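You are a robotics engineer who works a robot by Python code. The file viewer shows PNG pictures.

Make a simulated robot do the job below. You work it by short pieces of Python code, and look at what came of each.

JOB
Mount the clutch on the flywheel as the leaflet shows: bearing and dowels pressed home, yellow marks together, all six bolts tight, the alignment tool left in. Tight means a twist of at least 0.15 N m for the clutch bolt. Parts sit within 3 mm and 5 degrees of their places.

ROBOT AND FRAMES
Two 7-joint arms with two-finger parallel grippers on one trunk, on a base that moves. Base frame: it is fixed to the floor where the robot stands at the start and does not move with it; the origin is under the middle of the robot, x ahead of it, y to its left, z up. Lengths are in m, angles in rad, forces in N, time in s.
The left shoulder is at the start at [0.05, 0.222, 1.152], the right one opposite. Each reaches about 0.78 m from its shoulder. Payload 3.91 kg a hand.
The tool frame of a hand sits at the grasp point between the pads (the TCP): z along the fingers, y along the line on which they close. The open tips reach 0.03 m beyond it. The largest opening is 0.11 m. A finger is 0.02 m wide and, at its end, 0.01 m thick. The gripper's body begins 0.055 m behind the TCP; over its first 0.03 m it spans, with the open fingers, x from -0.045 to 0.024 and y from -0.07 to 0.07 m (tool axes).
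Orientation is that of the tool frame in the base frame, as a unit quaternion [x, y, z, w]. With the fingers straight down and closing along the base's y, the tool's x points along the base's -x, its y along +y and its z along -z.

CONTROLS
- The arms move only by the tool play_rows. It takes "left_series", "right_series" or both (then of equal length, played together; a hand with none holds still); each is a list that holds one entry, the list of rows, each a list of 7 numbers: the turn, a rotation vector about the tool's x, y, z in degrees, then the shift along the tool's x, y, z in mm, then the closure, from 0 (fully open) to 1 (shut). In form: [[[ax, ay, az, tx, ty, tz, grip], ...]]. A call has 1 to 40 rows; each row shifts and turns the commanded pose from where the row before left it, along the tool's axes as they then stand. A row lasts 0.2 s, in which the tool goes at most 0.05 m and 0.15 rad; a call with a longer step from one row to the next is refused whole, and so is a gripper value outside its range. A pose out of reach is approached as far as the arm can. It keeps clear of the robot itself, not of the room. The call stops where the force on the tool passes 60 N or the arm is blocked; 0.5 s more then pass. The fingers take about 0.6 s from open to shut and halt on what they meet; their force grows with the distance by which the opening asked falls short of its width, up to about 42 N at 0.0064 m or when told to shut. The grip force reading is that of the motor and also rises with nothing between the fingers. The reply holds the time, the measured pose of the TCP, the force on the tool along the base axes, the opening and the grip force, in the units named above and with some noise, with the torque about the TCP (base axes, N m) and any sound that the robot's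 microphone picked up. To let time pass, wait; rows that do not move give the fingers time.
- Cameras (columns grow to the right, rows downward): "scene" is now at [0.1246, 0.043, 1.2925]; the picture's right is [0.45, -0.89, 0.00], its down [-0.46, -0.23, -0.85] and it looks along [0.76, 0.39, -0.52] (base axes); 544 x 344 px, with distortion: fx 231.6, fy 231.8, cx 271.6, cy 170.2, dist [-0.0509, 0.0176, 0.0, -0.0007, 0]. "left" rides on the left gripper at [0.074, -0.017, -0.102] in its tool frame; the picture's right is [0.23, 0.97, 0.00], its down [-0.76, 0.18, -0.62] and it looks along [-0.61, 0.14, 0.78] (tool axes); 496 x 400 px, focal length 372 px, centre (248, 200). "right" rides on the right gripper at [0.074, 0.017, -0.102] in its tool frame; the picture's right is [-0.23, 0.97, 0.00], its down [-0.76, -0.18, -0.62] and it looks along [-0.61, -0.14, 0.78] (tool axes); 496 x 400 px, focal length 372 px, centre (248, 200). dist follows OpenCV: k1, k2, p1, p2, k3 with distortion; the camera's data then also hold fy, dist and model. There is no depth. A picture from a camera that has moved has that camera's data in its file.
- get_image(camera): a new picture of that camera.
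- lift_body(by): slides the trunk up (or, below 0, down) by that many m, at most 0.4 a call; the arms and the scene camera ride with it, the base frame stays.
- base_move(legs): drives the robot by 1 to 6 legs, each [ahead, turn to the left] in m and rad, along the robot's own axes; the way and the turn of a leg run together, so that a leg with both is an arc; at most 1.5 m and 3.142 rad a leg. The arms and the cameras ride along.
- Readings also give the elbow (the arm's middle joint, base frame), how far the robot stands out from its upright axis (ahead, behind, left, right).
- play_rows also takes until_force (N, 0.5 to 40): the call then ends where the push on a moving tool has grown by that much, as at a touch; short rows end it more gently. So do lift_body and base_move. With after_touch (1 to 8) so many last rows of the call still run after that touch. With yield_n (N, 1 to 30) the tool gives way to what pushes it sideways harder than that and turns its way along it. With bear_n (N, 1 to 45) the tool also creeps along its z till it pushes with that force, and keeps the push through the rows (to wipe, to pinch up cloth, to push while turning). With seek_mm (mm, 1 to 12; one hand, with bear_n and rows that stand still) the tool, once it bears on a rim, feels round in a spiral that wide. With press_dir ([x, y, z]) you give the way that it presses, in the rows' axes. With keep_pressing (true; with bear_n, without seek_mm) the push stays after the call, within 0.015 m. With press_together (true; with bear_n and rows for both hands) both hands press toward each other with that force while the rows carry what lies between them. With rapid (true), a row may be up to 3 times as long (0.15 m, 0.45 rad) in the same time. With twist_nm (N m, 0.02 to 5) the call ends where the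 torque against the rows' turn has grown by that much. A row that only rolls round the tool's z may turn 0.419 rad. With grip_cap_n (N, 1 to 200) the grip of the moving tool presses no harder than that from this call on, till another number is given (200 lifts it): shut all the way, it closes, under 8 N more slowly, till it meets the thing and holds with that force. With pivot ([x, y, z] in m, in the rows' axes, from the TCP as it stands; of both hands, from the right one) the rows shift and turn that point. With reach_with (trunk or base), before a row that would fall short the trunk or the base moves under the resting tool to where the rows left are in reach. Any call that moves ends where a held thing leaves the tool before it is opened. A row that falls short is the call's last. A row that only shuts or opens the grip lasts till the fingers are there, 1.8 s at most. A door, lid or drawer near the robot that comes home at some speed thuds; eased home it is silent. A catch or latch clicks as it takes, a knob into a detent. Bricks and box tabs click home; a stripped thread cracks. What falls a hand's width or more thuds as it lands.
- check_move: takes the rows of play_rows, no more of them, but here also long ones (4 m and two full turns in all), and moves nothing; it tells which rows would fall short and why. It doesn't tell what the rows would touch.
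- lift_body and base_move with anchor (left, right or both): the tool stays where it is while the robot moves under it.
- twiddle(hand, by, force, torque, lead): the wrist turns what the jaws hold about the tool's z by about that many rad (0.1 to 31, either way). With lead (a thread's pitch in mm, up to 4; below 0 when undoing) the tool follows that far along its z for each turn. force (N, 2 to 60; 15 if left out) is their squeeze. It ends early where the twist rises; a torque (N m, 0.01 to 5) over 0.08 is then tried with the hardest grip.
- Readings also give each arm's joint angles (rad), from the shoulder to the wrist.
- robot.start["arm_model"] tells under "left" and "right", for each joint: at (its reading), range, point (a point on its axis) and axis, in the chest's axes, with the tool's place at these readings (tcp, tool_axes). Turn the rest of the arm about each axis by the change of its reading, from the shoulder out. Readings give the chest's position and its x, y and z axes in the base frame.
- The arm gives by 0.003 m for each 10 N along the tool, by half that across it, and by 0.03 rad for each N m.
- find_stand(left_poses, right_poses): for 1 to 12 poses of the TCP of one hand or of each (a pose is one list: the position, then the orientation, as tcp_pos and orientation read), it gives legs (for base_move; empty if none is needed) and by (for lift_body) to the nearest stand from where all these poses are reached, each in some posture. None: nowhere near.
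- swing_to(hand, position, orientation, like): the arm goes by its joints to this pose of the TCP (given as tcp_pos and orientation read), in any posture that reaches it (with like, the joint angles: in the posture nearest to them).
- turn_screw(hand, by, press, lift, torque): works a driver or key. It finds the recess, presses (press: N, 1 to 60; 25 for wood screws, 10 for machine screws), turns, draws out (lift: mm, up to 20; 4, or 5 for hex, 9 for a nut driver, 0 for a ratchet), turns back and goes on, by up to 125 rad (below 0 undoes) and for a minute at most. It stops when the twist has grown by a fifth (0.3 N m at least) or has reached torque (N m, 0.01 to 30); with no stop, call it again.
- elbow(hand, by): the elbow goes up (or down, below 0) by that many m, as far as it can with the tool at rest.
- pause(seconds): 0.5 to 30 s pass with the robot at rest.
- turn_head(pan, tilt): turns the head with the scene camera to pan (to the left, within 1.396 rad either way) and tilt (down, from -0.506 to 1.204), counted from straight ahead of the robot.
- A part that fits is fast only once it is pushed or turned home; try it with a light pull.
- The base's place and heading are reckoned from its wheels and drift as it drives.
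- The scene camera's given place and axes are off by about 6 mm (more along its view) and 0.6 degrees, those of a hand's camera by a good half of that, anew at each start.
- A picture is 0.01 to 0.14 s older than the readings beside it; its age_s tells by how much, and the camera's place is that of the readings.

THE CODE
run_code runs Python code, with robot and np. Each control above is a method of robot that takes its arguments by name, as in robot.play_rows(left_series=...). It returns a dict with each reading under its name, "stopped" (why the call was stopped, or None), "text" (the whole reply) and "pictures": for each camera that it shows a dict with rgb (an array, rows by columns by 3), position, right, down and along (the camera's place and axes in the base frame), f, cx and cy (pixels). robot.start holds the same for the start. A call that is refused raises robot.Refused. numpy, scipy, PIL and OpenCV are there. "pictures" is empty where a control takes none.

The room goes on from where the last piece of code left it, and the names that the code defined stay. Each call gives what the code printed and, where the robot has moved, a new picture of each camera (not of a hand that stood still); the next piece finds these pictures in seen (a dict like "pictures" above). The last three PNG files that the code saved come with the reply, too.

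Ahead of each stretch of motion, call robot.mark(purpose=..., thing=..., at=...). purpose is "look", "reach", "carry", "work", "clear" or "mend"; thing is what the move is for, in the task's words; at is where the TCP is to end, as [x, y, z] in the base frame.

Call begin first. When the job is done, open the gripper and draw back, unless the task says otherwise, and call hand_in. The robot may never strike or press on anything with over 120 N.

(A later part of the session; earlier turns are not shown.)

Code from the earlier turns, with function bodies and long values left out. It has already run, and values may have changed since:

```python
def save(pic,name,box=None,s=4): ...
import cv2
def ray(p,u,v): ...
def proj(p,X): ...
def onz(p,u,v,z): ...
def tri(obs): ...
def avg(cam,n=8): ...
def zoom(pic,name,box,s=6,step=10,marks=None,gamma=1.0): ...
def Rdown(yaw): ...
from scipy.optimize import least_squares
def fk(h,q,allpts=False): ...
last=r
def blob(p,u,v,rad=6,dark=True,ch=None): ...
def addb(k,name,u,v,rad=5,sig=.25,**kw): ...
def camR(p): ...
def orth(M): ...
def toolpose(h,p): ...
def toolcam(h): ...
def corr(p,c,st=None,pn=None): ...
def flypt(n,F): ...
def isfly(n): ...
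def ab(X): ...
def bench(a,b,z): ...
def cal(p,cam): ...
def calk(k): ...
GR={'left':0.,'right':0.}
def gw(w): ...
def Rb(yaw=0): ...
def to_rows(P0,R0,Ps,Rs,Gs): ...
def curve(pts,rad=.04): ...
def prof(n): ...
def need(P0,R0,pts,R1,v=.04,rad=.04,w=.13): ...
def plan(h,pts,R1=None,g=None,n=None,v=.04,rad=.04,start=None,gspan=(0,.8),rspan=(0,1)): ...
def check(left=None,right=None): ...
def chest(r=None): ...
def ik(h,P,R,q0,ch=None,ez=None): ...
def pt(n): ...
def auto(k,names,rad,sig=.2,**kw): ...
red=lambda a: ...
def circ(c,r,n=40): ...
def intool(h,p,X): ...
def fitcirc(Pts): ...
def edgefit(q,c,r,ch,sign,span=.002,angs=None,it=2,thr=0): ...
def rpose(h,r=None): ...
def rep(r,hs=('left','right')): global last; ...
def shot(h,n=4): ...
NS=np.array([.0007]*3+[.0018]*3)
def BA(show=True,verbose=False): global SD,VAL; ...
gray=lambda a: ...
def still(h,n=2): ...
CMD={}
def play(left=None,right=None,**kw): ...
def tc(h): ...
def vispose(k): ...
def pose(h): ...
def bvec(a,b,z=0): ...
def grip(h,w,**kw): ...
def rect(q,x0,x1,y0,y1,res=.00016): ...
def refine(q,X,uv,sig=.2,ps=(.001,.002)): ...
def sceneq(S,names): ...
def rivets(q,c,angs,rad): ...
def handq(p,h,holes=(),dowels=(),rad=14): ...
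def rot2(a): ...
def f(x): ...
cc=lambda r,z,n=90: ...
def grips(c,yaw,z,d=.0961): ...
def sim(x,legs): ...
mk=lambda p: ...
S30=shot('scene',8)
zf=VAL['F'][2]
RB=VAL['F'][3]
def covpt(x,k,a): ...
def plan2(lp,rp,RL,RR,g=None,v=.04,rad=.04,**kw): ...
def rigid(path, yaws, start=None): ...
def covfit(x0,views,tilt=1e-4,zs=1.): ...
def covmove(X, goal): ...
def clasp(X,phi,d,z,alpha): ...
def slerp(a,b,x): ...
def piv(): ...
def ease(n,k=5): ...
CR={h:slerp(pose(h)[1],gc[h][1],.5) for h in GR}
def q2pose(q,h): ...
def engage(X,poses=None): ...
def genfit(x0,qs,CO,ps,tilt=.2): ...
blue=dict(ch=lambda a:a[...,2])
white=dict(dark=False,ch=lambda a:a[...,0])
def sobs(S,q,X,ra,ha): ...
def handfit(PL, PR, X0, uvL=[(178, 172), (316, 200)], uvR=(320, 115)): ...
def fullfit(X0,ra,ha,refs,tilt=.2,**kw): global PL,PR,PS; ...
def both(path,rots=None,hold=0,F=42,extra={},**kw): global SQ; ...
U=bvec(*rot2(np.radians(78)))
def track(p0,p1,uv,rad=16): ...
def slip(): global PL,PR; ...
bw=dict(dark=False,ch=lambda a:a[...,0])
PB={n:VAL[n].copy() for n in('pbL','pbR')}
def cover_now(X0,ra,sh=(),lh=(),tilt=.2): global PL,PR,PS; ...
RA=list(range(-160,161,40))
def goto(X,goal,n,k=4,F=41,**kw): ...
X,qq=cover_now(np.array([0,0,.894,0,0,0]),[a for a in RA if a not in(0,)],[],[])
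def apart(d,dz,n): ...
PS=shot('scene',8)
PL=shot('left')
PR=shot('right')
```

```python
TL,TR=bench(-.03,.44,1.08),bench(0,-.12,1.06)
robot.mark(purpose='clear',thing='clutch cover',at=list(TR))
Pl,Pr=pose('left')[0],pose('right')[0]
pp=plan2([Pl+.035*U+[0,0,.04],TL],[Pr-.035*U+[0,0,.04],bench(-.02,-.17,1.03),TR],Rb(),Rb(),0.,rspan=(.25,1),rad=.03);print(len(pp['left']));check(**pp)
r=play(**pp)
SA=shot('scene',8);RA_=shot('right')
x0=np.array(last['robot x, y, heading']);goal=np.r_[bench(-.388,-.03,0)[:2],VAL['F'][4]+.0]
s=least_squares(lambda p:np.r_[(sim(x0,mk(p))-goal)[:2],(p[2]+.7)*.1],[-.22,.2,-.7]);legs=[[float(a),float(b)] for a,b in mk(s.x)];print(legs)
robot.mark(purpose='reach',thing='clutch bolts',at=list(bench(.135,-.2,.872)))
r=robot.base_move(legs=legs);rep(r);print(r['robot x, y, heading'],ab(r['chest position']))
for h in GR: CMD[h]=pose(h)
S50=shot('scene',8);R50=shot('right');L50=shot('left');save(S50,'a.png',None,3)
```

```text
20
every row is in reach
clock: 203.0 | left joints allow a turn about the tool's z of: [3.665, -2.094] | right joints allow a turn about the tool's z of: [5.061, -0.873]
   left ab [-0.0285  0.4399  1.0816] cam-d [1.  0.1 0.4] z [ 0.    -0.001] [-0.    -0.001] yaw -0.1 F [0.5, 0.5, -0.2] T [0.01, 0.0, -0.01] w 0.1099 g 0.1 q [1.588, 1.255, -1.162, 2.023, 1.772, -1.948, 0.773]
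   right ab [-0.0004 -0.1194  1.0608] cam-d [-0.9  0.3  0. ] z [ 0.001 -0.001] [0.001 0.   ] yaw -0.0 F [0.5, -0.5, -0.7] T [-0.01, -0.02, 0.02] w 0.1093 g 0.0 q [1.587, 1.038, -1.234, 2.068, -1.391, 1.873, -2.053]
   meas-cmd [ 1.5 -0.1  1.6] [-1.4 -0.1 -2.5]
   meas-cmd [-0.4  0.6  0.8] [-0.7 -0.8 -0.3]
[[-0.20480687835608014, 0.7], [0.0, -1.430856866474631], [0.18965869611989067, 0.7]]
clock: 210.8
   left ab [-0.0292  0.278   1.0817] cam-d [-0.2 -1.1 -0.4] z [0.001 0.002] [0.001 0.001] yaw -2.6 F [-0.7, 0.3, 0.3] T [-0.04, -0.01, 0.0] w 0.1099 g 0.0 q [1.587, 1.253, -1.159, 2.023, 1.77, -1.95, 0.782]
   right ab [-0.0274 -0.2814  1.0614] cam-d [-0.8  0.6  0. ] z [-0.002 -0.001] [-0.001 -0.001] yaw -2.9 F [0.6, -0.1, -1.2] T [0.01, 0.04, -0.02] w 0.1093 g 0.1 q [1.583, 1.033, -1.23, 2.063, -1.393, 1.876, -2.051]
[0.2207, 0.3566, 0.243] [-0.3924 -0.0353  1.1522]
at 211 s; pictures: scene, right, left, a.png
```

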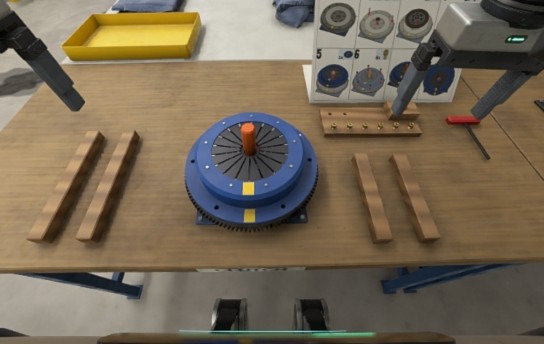

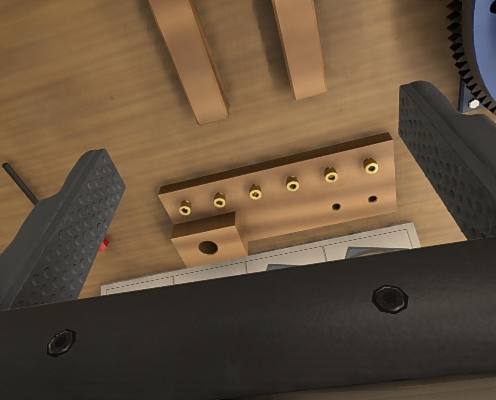

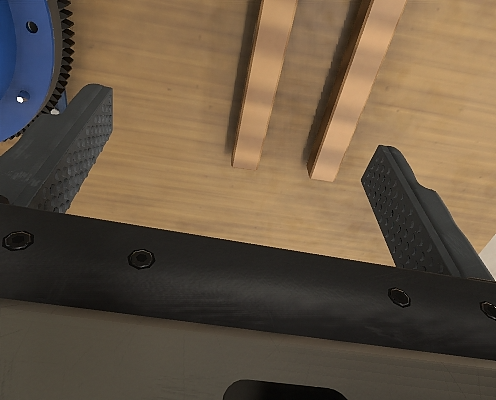

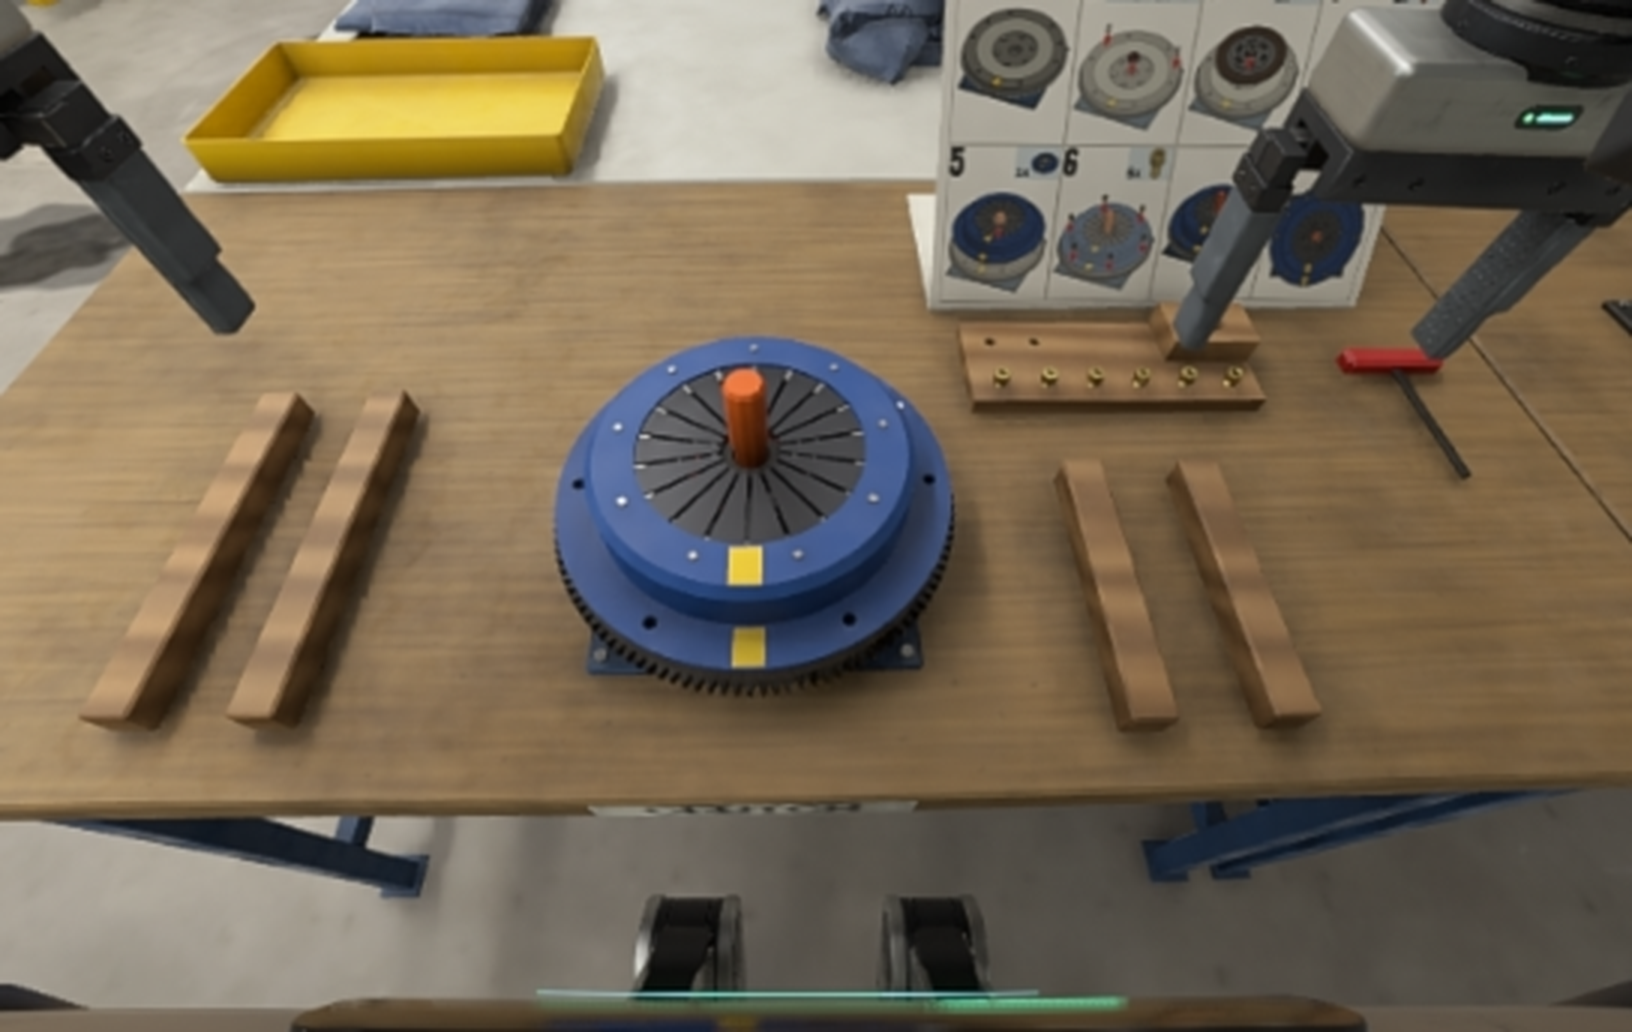

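```python
qA=cal(SA,'scene');X0=np.array([0,0,.8846,0,0,0]);CO=sobs(SA,qA,X0,RA,[150,90])+[(0,'w',PB['pbL'],np.array(blob(SA,*proj(qA,PB['pbL']),4,**bw)[0]),.12)]
for uv,z in [((396,122),.837),((410,122),.837),((472,118),.858),((465,255),.84),((510,256),.84),((385,229),.83)]:
    d=track(S30,SA,uv,6);w=onz(calk('S30'),*uv,z)
    if np.abs(np.array(uv)+d-proj(qA,w)).max()<1: CO.append((0,'w',w,np.array(uv)+d,.2))
XC,_=genfit(X0,[qA],CO,[.5],.01)
XC=np.array([XC[0],XC[1],zf+.004,XC[3],0,0])
KP={'r%d'%a:ab(covpt(XC,'r',a)) for a in RA};KP.update({'c%d'%a:ab(covpt(XC,'h',a)) for a in(30,90,150,-150,-90,-30)})
KP.update(pbL=ab(PB['pbL']),pbR=ab(PB['pbR']),d1=ab(VAL['dow1b']),d2=ab(VAL['dow2b']),t60=ab(pt('h60'))+[0,0,.014],tm60=ab(pt('h-60'))+[0,0,.014]);print(KP['d1'],KP['d2'])
for k,uv in [('R4',(59,29.5)),('R6',(80,30))]: print(ab(onz(calk(k),*uv,.848)))
Xb,e=tri([(calk('R4'),58.8,29.6),(calk('R6'),80,30),(calk('R2'),114.9,220.7),(calk('S2'),352.2,125.2)]);print('bolt2',ab(Xb),e)
KEYOBS=[(calk('S2'),(493.5,164)),(calk('S1'),(285,72))];kt,e=tri([(q,*uv) for q,uv in KEYOBS]);print('keytip',ab(kt),e);print('table',ab(tri([(calk('R2'),163.2,185.3),(calk('S2'),325.5,137.6),(calk('S1'),158.5,78.5)])[0]))
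qs=[cal(S50,'scene'),cal(R50,'right'),cal(L50,'left')];O=[]
def two(p,uv,r1,r2,**kw): return np.array(blob(p,*blob(p,*uv,r1,**kw)[0],r2,**kw)[0])
for i,ns,r1,r2,kw in [(0,['r%d'%a for a in RA],6,4,white),(0,['c90','c150','c-150','c-90'],6,4,blue),(1,['d1','d2'],12,8,{}),(2,['c90'],16,12,blue),(2,['t60'],9,6,white)]:
    for n in ns: O.append((i,n,two(qs[i],proj(qs[i],bench(*KP[n])),r1,r2,**kw)))
F0=VAL['F'].copy()
def f(x):
    VAL['F']=F0+[x[0],x[1],0,0,x[2]];qq=[corr(q,np.zeros(7),None,x[3+6*i:9+6*i]*NS*.7) for i,q in enumerate(qs)]
    return np.r_[np.concatenate([(proj(qq[i],bench(*KP[n]))-uv)/(.15 if i==0 else .4) for i,n,uv in O]),x[3:]]
s=least_squares(f,np.zeros(21),x_scale=np.r_[[.001]*3,[1]*18]);f(s.x);print(s.x[:3],s.cost,VAL['F'])
zoom(R50,'a.png',(150,125,410,270),6,marks=proj(cal(R50,'right'),np.array([bench(.1355,-.2-.04*i,ab(Xb)[2]) for i in range(6)])))
```

```text
cover [-0.0009 -0.0007  0.886 ] yaw 0.10 tilt [0.07 0.06] sd [0.4 0.3 0.5 1.6 2.8 2.9] cost 5.5 []
[ 0.1851 -0.2     0.8369] [ 0.1855 -0.2401  0.8365]
[ 0.1353 -0.2797  0.848 ]
[ 0.1357 -0.2403  0.848 ]
bolt2 [ 0.1345 -0.2471  0.8531] [26.74, 8.31, 9.58, 8.92]
keytip [ 0.0378 -0.5673  0.829 ] [0.94, 0.94]
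table [ 0.1157 -0.176   0.8223]
[-0.0004 -0.0016  0.0014] 13.192537289726143 [0.5938 0.4933 0.8806 0.1167 0.2615]
at 211 s; pictures: a.png
```

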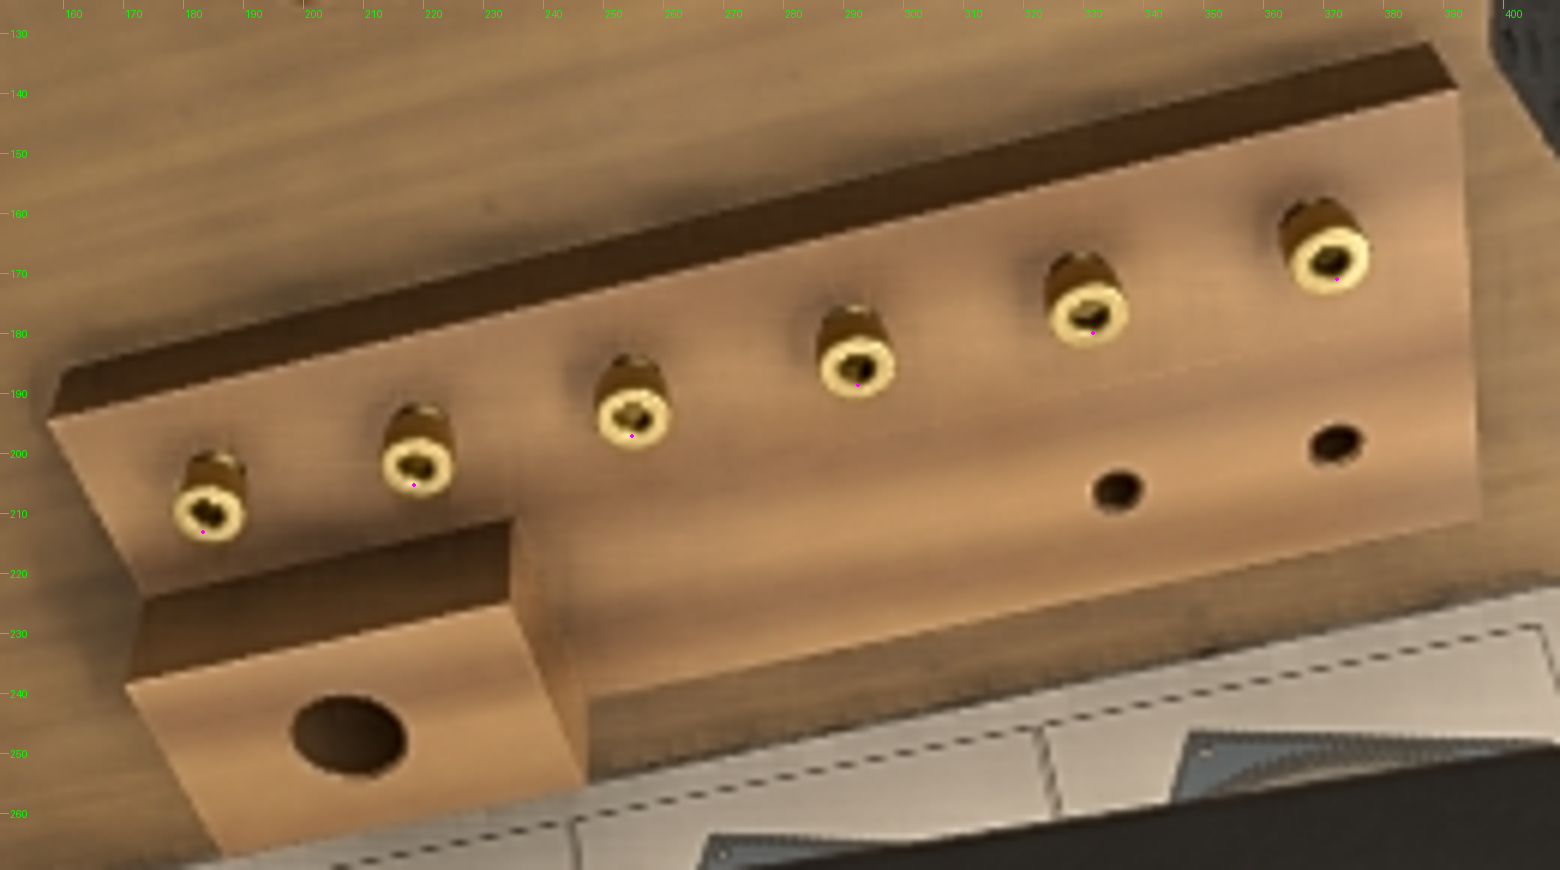

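```python
q=cal(R50,'right');BO=[ab(onz(q,*uv,.8485)) for uv in [(371.2,167.7),(331,176.8),(292.3,185.6),(255,194),(219.2,202.3),(184.4,210)]];print(np.array(BO))
BO=[np.array([.1355,-.2-.04*i,.8485]) for i in range(6)]
def headfit(q,c,span=.0016):
    # best ring (the head's top face) near c, in the plane of c
    a=q['rgb'].astype(float);res=.0001;g=np.arange(-.013,.013+res/2,res);xs,ys=np.meshgrid(g,g)
    uv=proj(q,c+np.stack([xs.ravel(),ys.ravel(),0*xs.ravel()],1)).astype(np.float32)
    im=cv2.remap(a.astype(np.float32),uv[:,0].reshape(xs.shape),uv[:,1].reshape(xs.shape),cv2.INTER_CUBIC)
    y=np.clip((im[...,1]-.5*im[...,0]-.5*im[...,2])/(im.mean(2)+15),0.02,.14).astype(np.float32)
    k=np.arange(-85,86)*res;rr=np.hypot(*np.meshgrid(k,k));K=((rr>.0046)&(rr<.0062))*1.;K2=((rr>.0066)&(rr<.0082))*1.;K=K/K.sum()-K2/K2.sum()
    m=cv2.matchTemplate(y,K.astype(np.float32),cv2.TM_CCORR);j,i=np.unravel_index(m.argmax(),m.shape)
    return c+np.array([g[i+85],g[j+85],0]),float(m.max())
def tobolt(i,yaw,via=[]):
    T=bench(*BO[i])+[0,0,.022]
    robot.mark(purpose='reach',thing='clutch bolt %d'%(i+1),at=list(T))
    play(right=plan('right',via+[T+[0,0,.07],T+[0,0,.02]],Rb(yaw),rad=.04,g=gw(.026),gspan=(0,.5),rspan=(.12,.9)))
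    p=shot('right');q=cal(p,'right');c,sc=headfit(q,bench(*BO[i]));print('head',ab(c),sc)
    zoom(p,'a.png',(205,80,295,170),8,marks=proj(q,circ(c,.0063,24)));return c,sc
c,sc=tobolt(0,5)
```

```text
[[ 0.1348 -0.1999  0.8485]
 [ 0.1348 -0.2398  0.8485]
 [ 0.135  -0.2798  0.8485]
 [ 0.135  -0.3196  0.8485]
 [ 0.1353 -0.3594  0.8485]
 [ 0.1352 -0.3992  0.8485]]
clock: 213.2 | right joints allow a turn about the tool's z of: [5.585, -0.524]
   right ab [ 0.1343 -0.2002  0.8878] cam-d [-0.6  0.2  0. ] z [-0.004  0.002] [-0.003  0.003] yaw 5.0 F [0.1, 0.2, -0.1] T [-0.01, 0.03, 0.0] w 0.0259 g 0.1 q [1.337, 0.504, -1.436, 1.307, -1.77, 1.536, -2.454]
   meas-cmd [-1.2 -0.2 -2.7] [2.1 3.6 0.4]
head [ 0.1343 -0.2002  0.8485] 0.08075438439846039
at 213 s; pictures: scene, right, a.png
```

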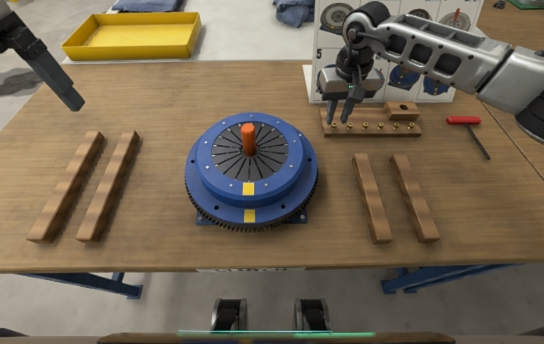

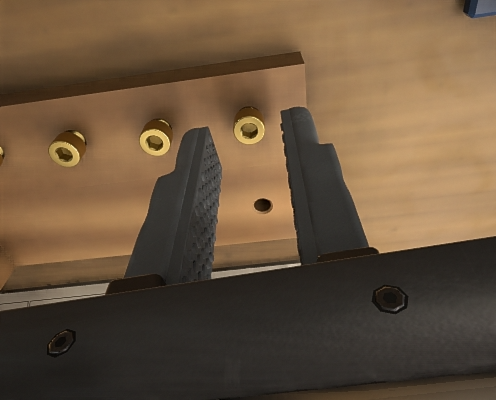

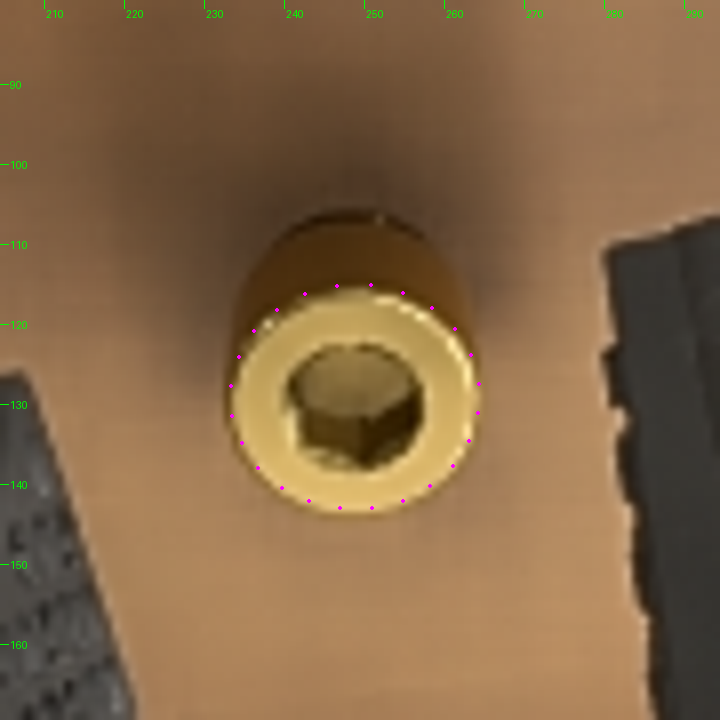

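```python
def hole(th_): return bench(*(RB*rot2(np.radians(th_))),zf+.004)
def takebolt(c):
    P,R=pose('right');T=c+R.apply([.002,0,0]);T[2]=.8705
    play(right=plan('right',[T],None,v=.008));r=grip('right',0)
    p=shot('right');q=cal(p,'right');P,R=pose('right');c2,sc=headfit(q,c);top=R.inv().apply(c2-P);print('in hand',top,sc)
    zoom(p,'a.png',(205,100,295,190),8,marks=proj(q,circ(c2,.0063,24)))
    assert .0095<r['right_gripper_width']<.014
    return top
def carrybolt(i,th_,top,via=[]):
    yaw=th_+180 if th_==-150 else th_-180;H_=hole(th_);tip=top*[1,0,1]+[0,0,.024];T=H_-Rb(yaw).apply(tip)+[0,0,.016];P,R=pose('right')
    robot.mark(purpose='carry',thing='clutch bolt %d'%(i+1),at=list(T-[0,0,.022]))
    play(right=plan('right',[np.r_[P[:2],.995]]+via+[np.r_[T[:2],.995],T],Rb(yaw),rad=.03,v=.032,rspan=(.15,.85)))
    return aim(th_,tip)
def aim(th_,tip):
    p=shot('right');q=cal(p,'right');P,R=pose('right');H_=hole(th_);tp=P+R.apply(tip)
    c,rr,sd,E=edgefit(q,H_,.0045,lambda a:a[...,2],1,span=.003,angs=th_+np.arange(-100,101,5));c,rr,sd,E=edgefit(q,c,.0045,lambda a:a[...,2],1,span=.0012,angs=th_+np.arange(-100,101,5))
    s=least_squares(lambda x:np.hypot(*(E[:,:2]-x).T)-.0045,c[:2],loss='soft_l1',f_scale=.0002);c[:2]=s.x
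    print('hole seen',ab(c),'model',ab(H_),'r %.4f sd %.5f'%(rr,sd),'tip',ab(tp))
    zoom(p,'b.png',(205,70,295,175),9,gamma=.6,marks=np.r_[proj(q,circ(c,.0045,24)),proj(q,circ(tp+[0,0,.001],.004,24))]);return c,tp
top=takebolt(c);hc,tp=carrybolt(0,-150,top)
```

```text
clock: 214.3 | right joints allow a turn about the tool's z of: [5.585, -0.524]
   right ab [ 0.1343 -0.2004  0.8714] cam-d [-0.2 -0.1  0.1] z [-0.002  0.002] [-0.     0.003] yaw 5.1 F [0.6, 0.1, 0.1] T [0.0, 0.01, -0.02] w 0.0259 g 0.1 q [1.309, 0.497, -1.449, 1.29, -1.787, 1.503, -2.463]
   meas-cmd [ 0.8 -0.2 -1.8] [2.1 2.2 1. ]
clock: 214.9 | right_mean force: [-0.21, 0.23, -0.11] | right joints allow a turn about the tool's z of: [5.585, -0.524]
   right ab [ 0.133  -0.2002  0.8713] cam-d [ 0.1 -0.   0.4] z [-0.003  0.002] [-0.002  0.003] yaw 5.0 F [0.0, -0.3, -0.2] T [0.01, -0.01, 0.01] w 0.0114 g 42.0 q [1.309, 0.499, -1.449, 1.295, -1.787, 1.503, -2.459]
   meas-cmd [-0.6 -0.  -1.9] [2.3 3.2 0.7]
in hand [-0.0011 -0.0001  0.0228] 0.06151457130908966
clock: 218.7 | right joints allow a turn about the tool's z of: [4.887, -1.047]
   right ab [-0.1017 -0.0591  0.9477] cam-d [-0.1 -0.2  0.1] z [ 0.002 -0.005] [ 0.002 -0.005] yaw 30.0 F [0.3, -0.1, -0.3] T [0.01, 0.01, 0.0] w 0.0114 g 41.5 q [1.463, 0.34, -1.527, 2.142, -1.653, 1.637, -1.887]
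   meas-cmd [-0.2 -0.6 -0.6] [-3.1  0.9  0.9]
hole seen [-0.1023 -0.0604  0.8846] model [-0.101  -0.0583  0.8846] r 0.0043 sd 0.00021 tip [-0.1007 -0.0588  0.9009]
at 219 s; pictures: scene, right, a.png, b.png
```

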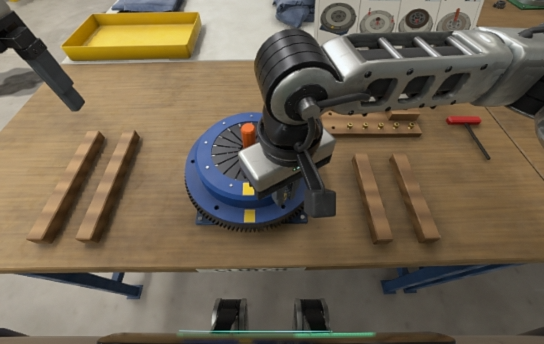

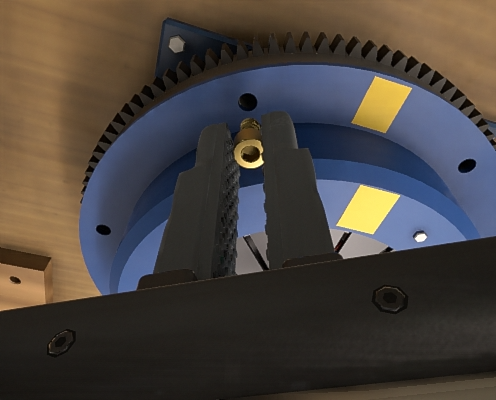

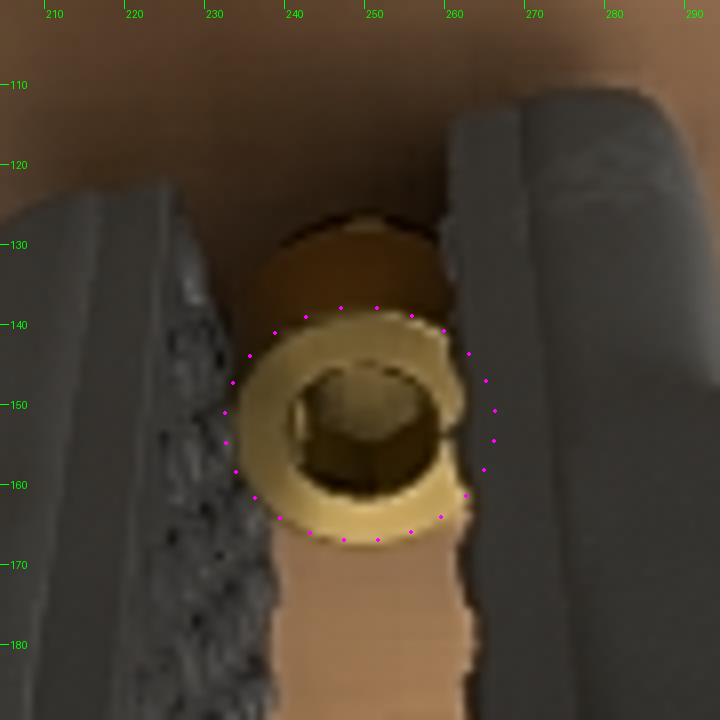

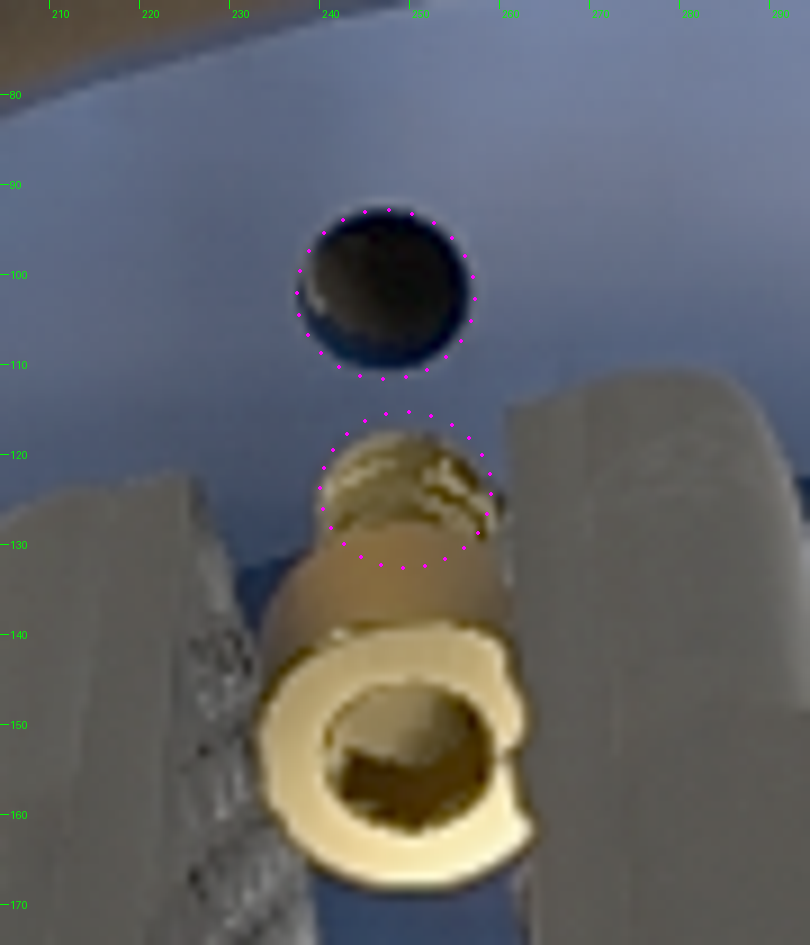

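```python
p=shot('right');q=cal(p,'right');Xs=[hole(a) for a in(-150,-90,150)];uv=[two(p,proj(q,x),20,14,**blue) for x in Xs]
q2,d,e=refine(q,Xs,uv,.3,(.001,.002));print(d*1000,e);P,R=q2pose(q2,'right');tip=top*[1,0,1]+[0,0,.024];tp2=P+R.apply(tip);print(ab(tp2),ab(hole(-150))-ab(tp2),ab(hc)-ab(tp))
P,R=pose('right');dl=(hole(-150)-tp2)*.5+(hc-tp)*.5
r=play(right=plan('right',[P+dl*[1,1,.4],P+dl+[0,0,.0025]],None,v=.007));hc,tp=aim(-150,tip)
```

```text
[ 0.6295  2.0579  0.5283  1.6216 -0.3037 -0.7974] 0.06374904248627035
[-0.0995 -0.0568  0.9015] [-0.0016 -0.0015 -0.0169] [-0.0016 -0.0016 -0.0163]
clock: 220.0 | right joints allow a turn about the tool's z of: [4.887, -1.047]
   right ab [-0.1026 -0.0595  0.9333] cam-d [-1.1 -0.3  0.3] z [ 0.002 -0.005] [ 0.003 -0.005] yaw 30.0 F [0.7, -1.3, 0.3] T [0.03, 0.01, -0.01] w 0.0114 g 41.9 q [1.435, 0.346, -1.56, 2.143, -1.698, 1.616, -1.888]
   meas-cmd [ 0.4  0.4 -0.9] [-2.7  0.7  1.3]
hole seen [-0.1018 -0.0599  0.8846] model [-0.101  -0.0583  0.8846] r 0.0043 sd 0.00009 tip [-0.1016 -0.0593  0.8865]
at 220 s; pictures: scene, right, b.png
```

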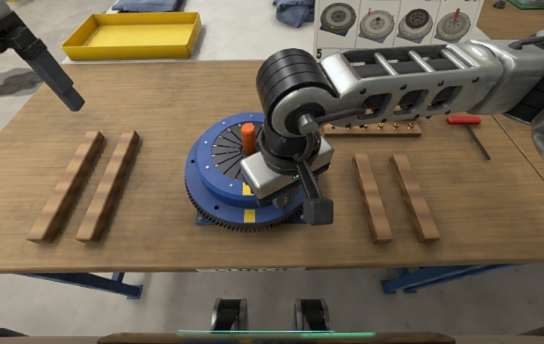

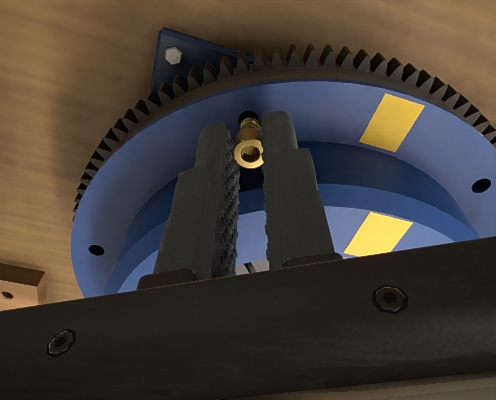

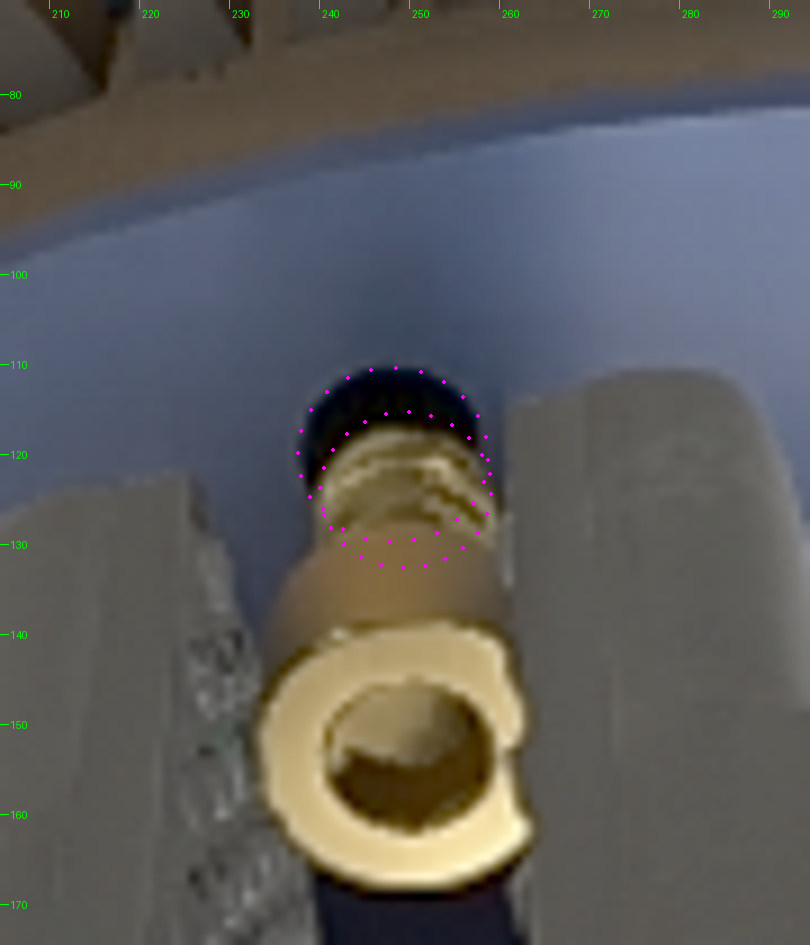

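```python
P,R=pose('right');d=R.inv().apply((hc-tp)*[1,1,0])*1000
r=play(right=[[0,0,0,float(d[0]),float(d[1]),1,1.]]+[[0,0,0,0,0,1.6,1.]]*8,until_force=4);hc,tp=aim(-150,tip)
```

```text
clock: 222.7 | right joints allow a turn about the tool's z of: [4.887, -1.047] | stopped in row 9 (right hand): the force on the tool changed by as much as was asked; the commanded pose now lies on the row's line, as far along as the tool got
   right ab [-0.1035 -0.0599  0.9206] cam-d [-0.2 -0.8 -0.2] z [ 0.006 -0.   ] [ 0.006 -0.001] yaw 30.0 F [2.5, 3.5, 0.0] T [0.08, -0.03, 0.0] w 0.0113 g 41.8 q [1.412, 0.353, -1.587, 2.149, -1.738, 1.595, -1.887]
hole seen [-0.1019 -0.0593  0.8846] model [-0.101  -0.0583  0.8846] r 0.0046 sd 0.00025 tip [-0.1023 -0.0595  0.8738]
at 223 s; pictures: scene, right, b.png
```

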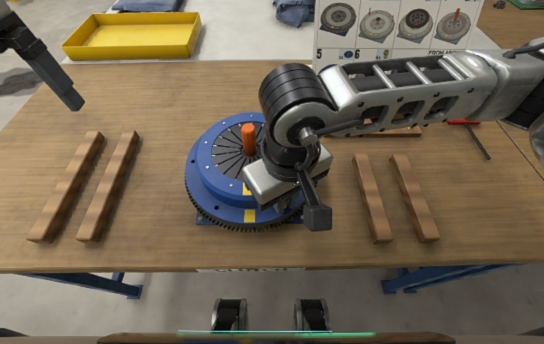

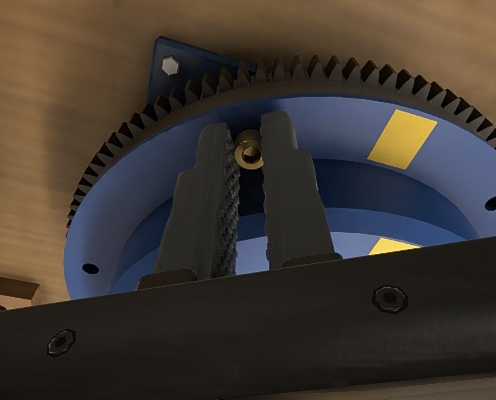

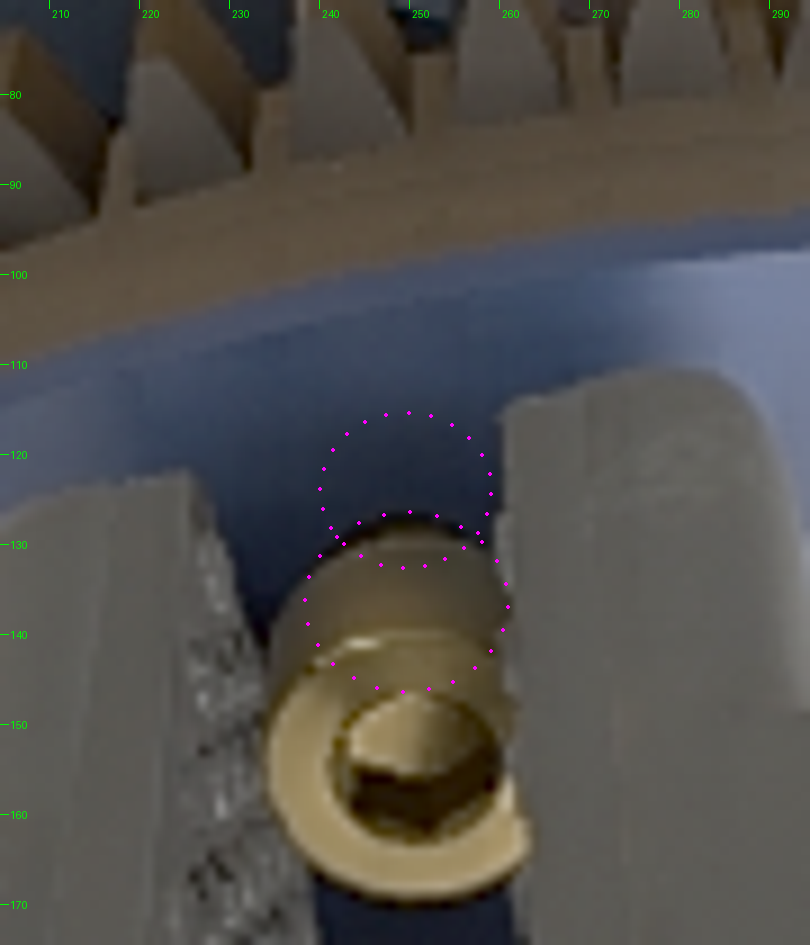

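```python
import inspect
p=shot('right');save(p,'a.png',s=2);s=shot('scene');save(s,'b.png',s=2.5);zoom(p,'c.png',(195,90,305,200),8,gamma=.6)
print(last['text'])
```

```text
clock: 222.7
left_tcp_pos: [0.4947, 0.7577, 1.0818]
left_orientation: [-0.108, 0.994, 0.001, 0.0]
left_ft_force: [0.5, 0.0, 0.6]
left_torque: [0.02, 0.01, 0.02]
left_gripper_width: 0.1099
left_grasp_force: 0.1
left_joint angles: [1.59, 1.253, -1.164, 2.023, 1.772, -1.95, 0.782]
left_elbow: [0.2611, 0.8819, 1.164]
right_tcp_pos: [0.5092, 0.4095, 0.9208]
right_orientation: [-0.383, 0.924, -0.001, 0.003]
right_ft_force: [2.5, 3.5, 0.0]
right_torque: [0.08, -0.03, 0.0]
right_gripper_width: 0.0113
right_grasp_force: 41.8
right_joint angles: [1.412, 0.353, -1.587, 2.149, -1.738, 1.595, -1.887]
right_elbow: [0.6219, 0.1415, 1.1083]
right joints allow a turn about the tool's z of: [4.887, -1.047]
trunk travel left (down, up): [-0.394, 0.088]
robot x, y, heading: [0.221, 0.3566, 0.244]
stands out: [0.406, 0.293, 0.567, 0.359]
chest position: [0.2244, 0.3597, 1.154]
chest axes: [[0.9705, 0.2411, -0.0003], [-0.2411, 0.9705, -0.0003], [0.0002, 0.0003, 1.0]]
head pan, tilt: [0.0, 0.981]
stopped in row 9 (right hand): the force on the tool changed by as much as was asked; the commanded pose now lies on the row's line, as far along as the tool got
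at 223 s; pictures: a.png, b.png, c.png
```

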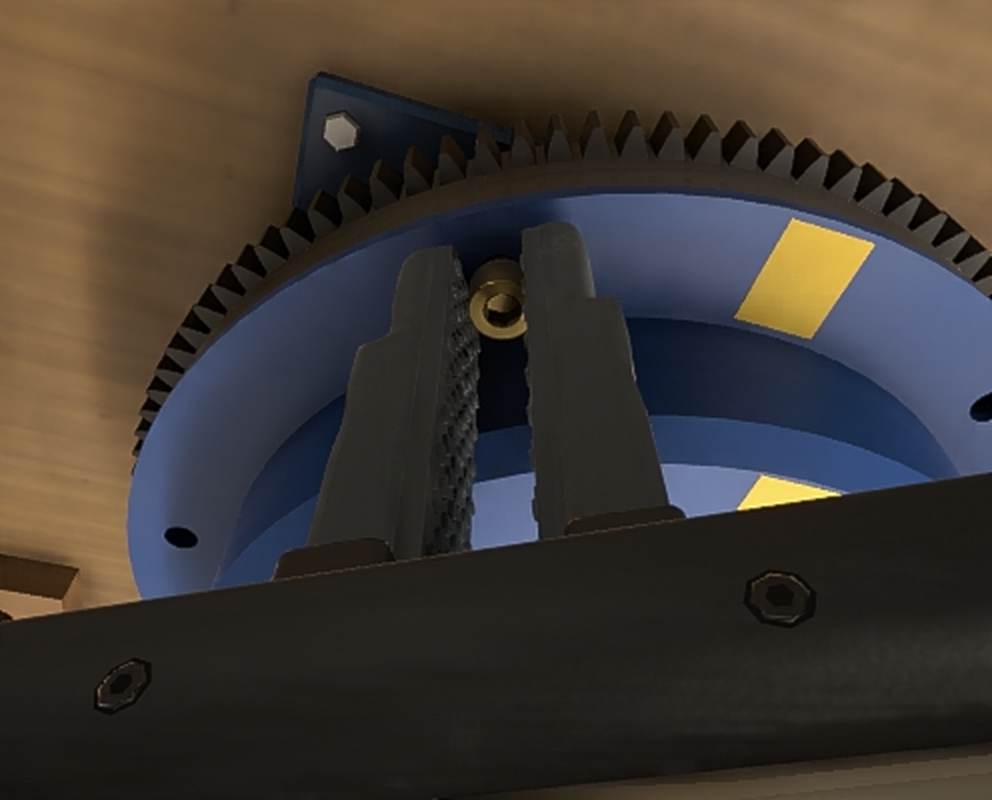

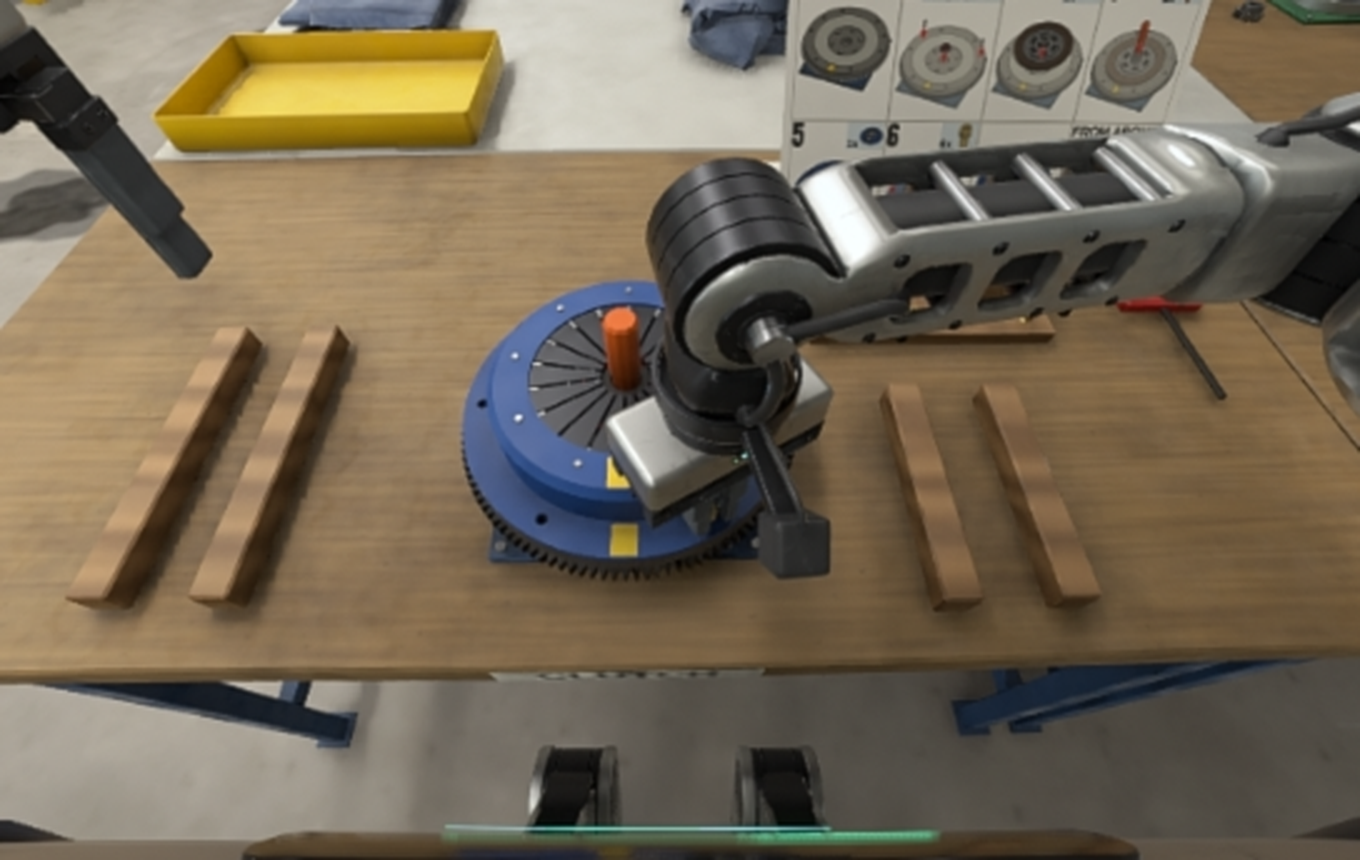

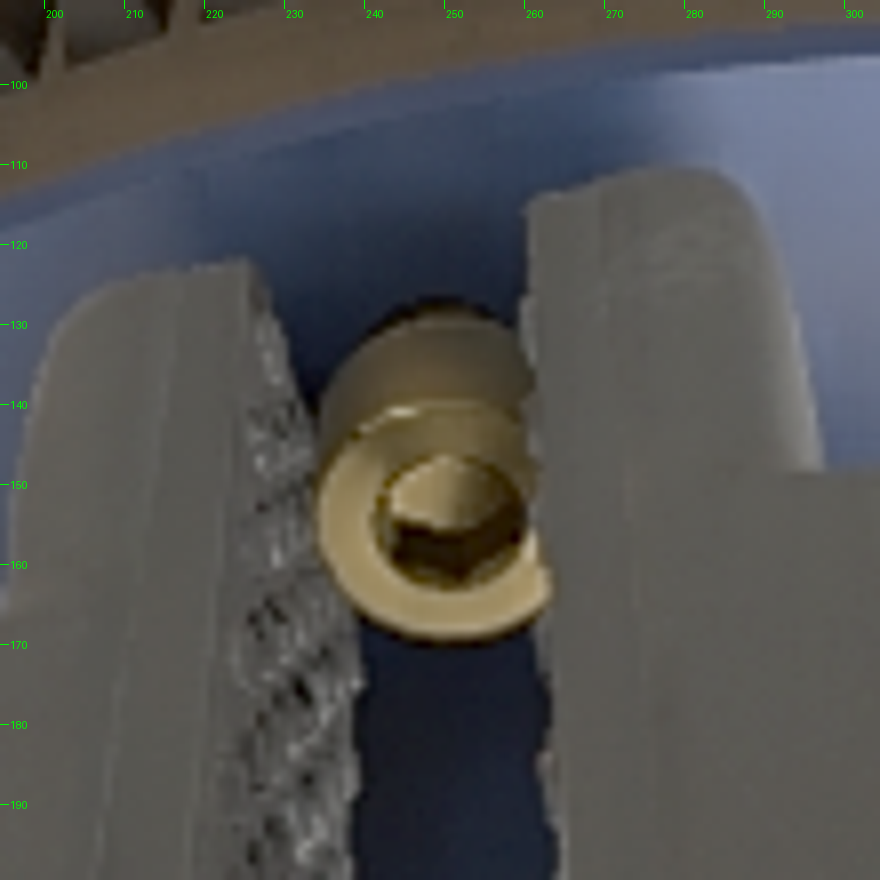

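```python
P,R=pose('right');d=R.inv().apply(np.array([2.5,3.5,0])*0.00013)*1000;print(d)
robot.mark(purpose='carry',thing='clutch bolt 1',at=list(P-[0,0,.003]))
r=play(right=[[0,0,0,d[0],d[1],.3,1]]+[[0,0,0,0,0,.6,1]]*6,until_force=5)
p=shot('right');zoom(p,'c.png',(195,90,305,200),8,gamma=.6)
q=cal(p,'right');P,R=pose('right');c2,sc=headfit(q,P+R.apply(top));print(ab(c2),sc,R.inv().apply(c2-P),top)
```

```text
[-0.5515  0.0919  0.0019]
clock: 224.0 | right joints allow a turn about the tool's z of: [4.887, -1.047] | stopped in row 4 (right hand): the force on the tool changed by as much as was asked; the commanded pose now lies on the row's line, as far along as the tool got
   right ab [-0.1035 -0.0599  0.9206] cam-d [-0.2 -0.8 -0.2] z [0.004 0.001] [ 0.005 -0.   ] yaw 30.1 F [0.1, 0.6, -0.3] T [0.02, 0.03, 0.01] w 0.0113 g 41.7 q [1.412, 0.353, -1.587, 2.147, -1.737, 1.595, -1.89]
[-0.1018 -0.0592  0.8979] 0.048421140760183334 [-0.0018 -0.0002  0.0228] [-0.0011 -0.0001  0.0228]
at 224 s; pictures: scene, c.png
```

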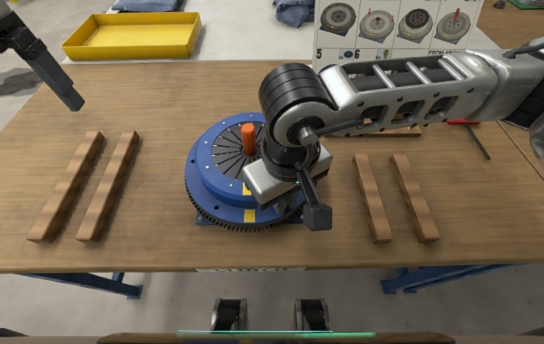

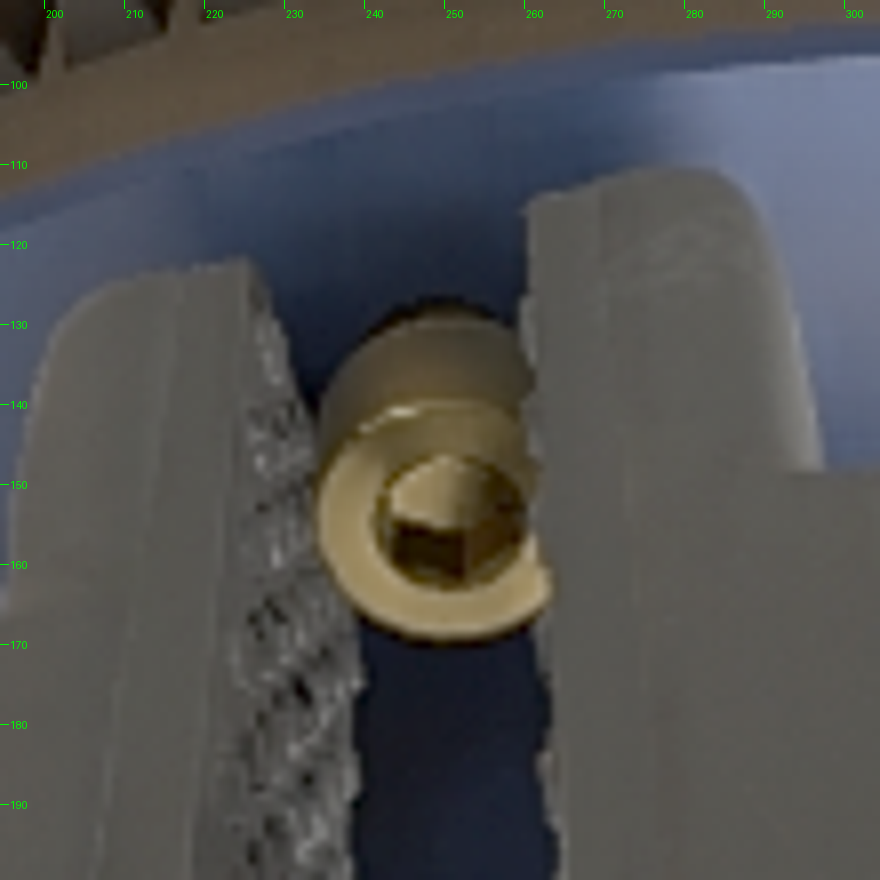

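```python
def letgo(i):
    P,R=pose('right');robot.mark(purpose='clear',thing='clutch bolt %d'%(i+1),at=list(np.r_[P[:2],.99]))
    grip('right',.026);p=shot('right');q=cal(p,'right');c,sc=headfit(q,np.r_[(P+R.apply(top))[:2],.898]);print('left at',ab(c),sc)
    zoom(p,'c.png',(195,90,305,200),7,gamma=.6,marks=proj(q,circ(c,.0063,24)))
    return np.r_[pose('right')[0][:2],.99]
up=letgo(0)
c,sc=tobolt(1,-30,[up])
```

```text
clock: 224.7 | right_mean force: [0.21, 0.15, 0.17] | right joints allow a turn about the tool's z of: [4.887, -1.047]
   right ab [-0.1032 -0.0616  0.9209] cam-d [-1.  -0.6  0.2] z [0.004 0.001] [0.004 0.   ] yaw 30.0 F [0.8, -0.1, 0.1] T [-0.01, -0.01, 0.01] w 0.0261 g 0.0 q [1.412, 0.354, -1.587, 2.147, -1.737, 1.593, -1.894]
   meas-cmd [ 0.3 -1.7  0.2] [ 0.3  0.3 -0.7]
left at [-0.1025 -0.0597  0.898 ] 0.06484588235616684
clock: 227.8 | right joints allow a turn about the tool's z of: [4.887, -1.047]
   right ab [ 0.1345 -0.2411  0.891 ] cam-d [-0.9 -0.3  0.5] z [-0.001  0.   ] [-0.001  0.   ] yaw -29.9 F [0.4, -0.8, 0.6] T [0.01, -0.01, -0.03] w 0.0261 g 0.0 q [1.374, 0.597, -1.489, 1.325, -1.721, 1.504, -1.911]
   meas-cmd [-1.  -1.1  0.5] [0.2 1.3 2. ]
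head [ 0.1347 -0.2404  0.8485] 0.08684391528367996
at 228 s; pictures: scene, right, c.png, a.png
```

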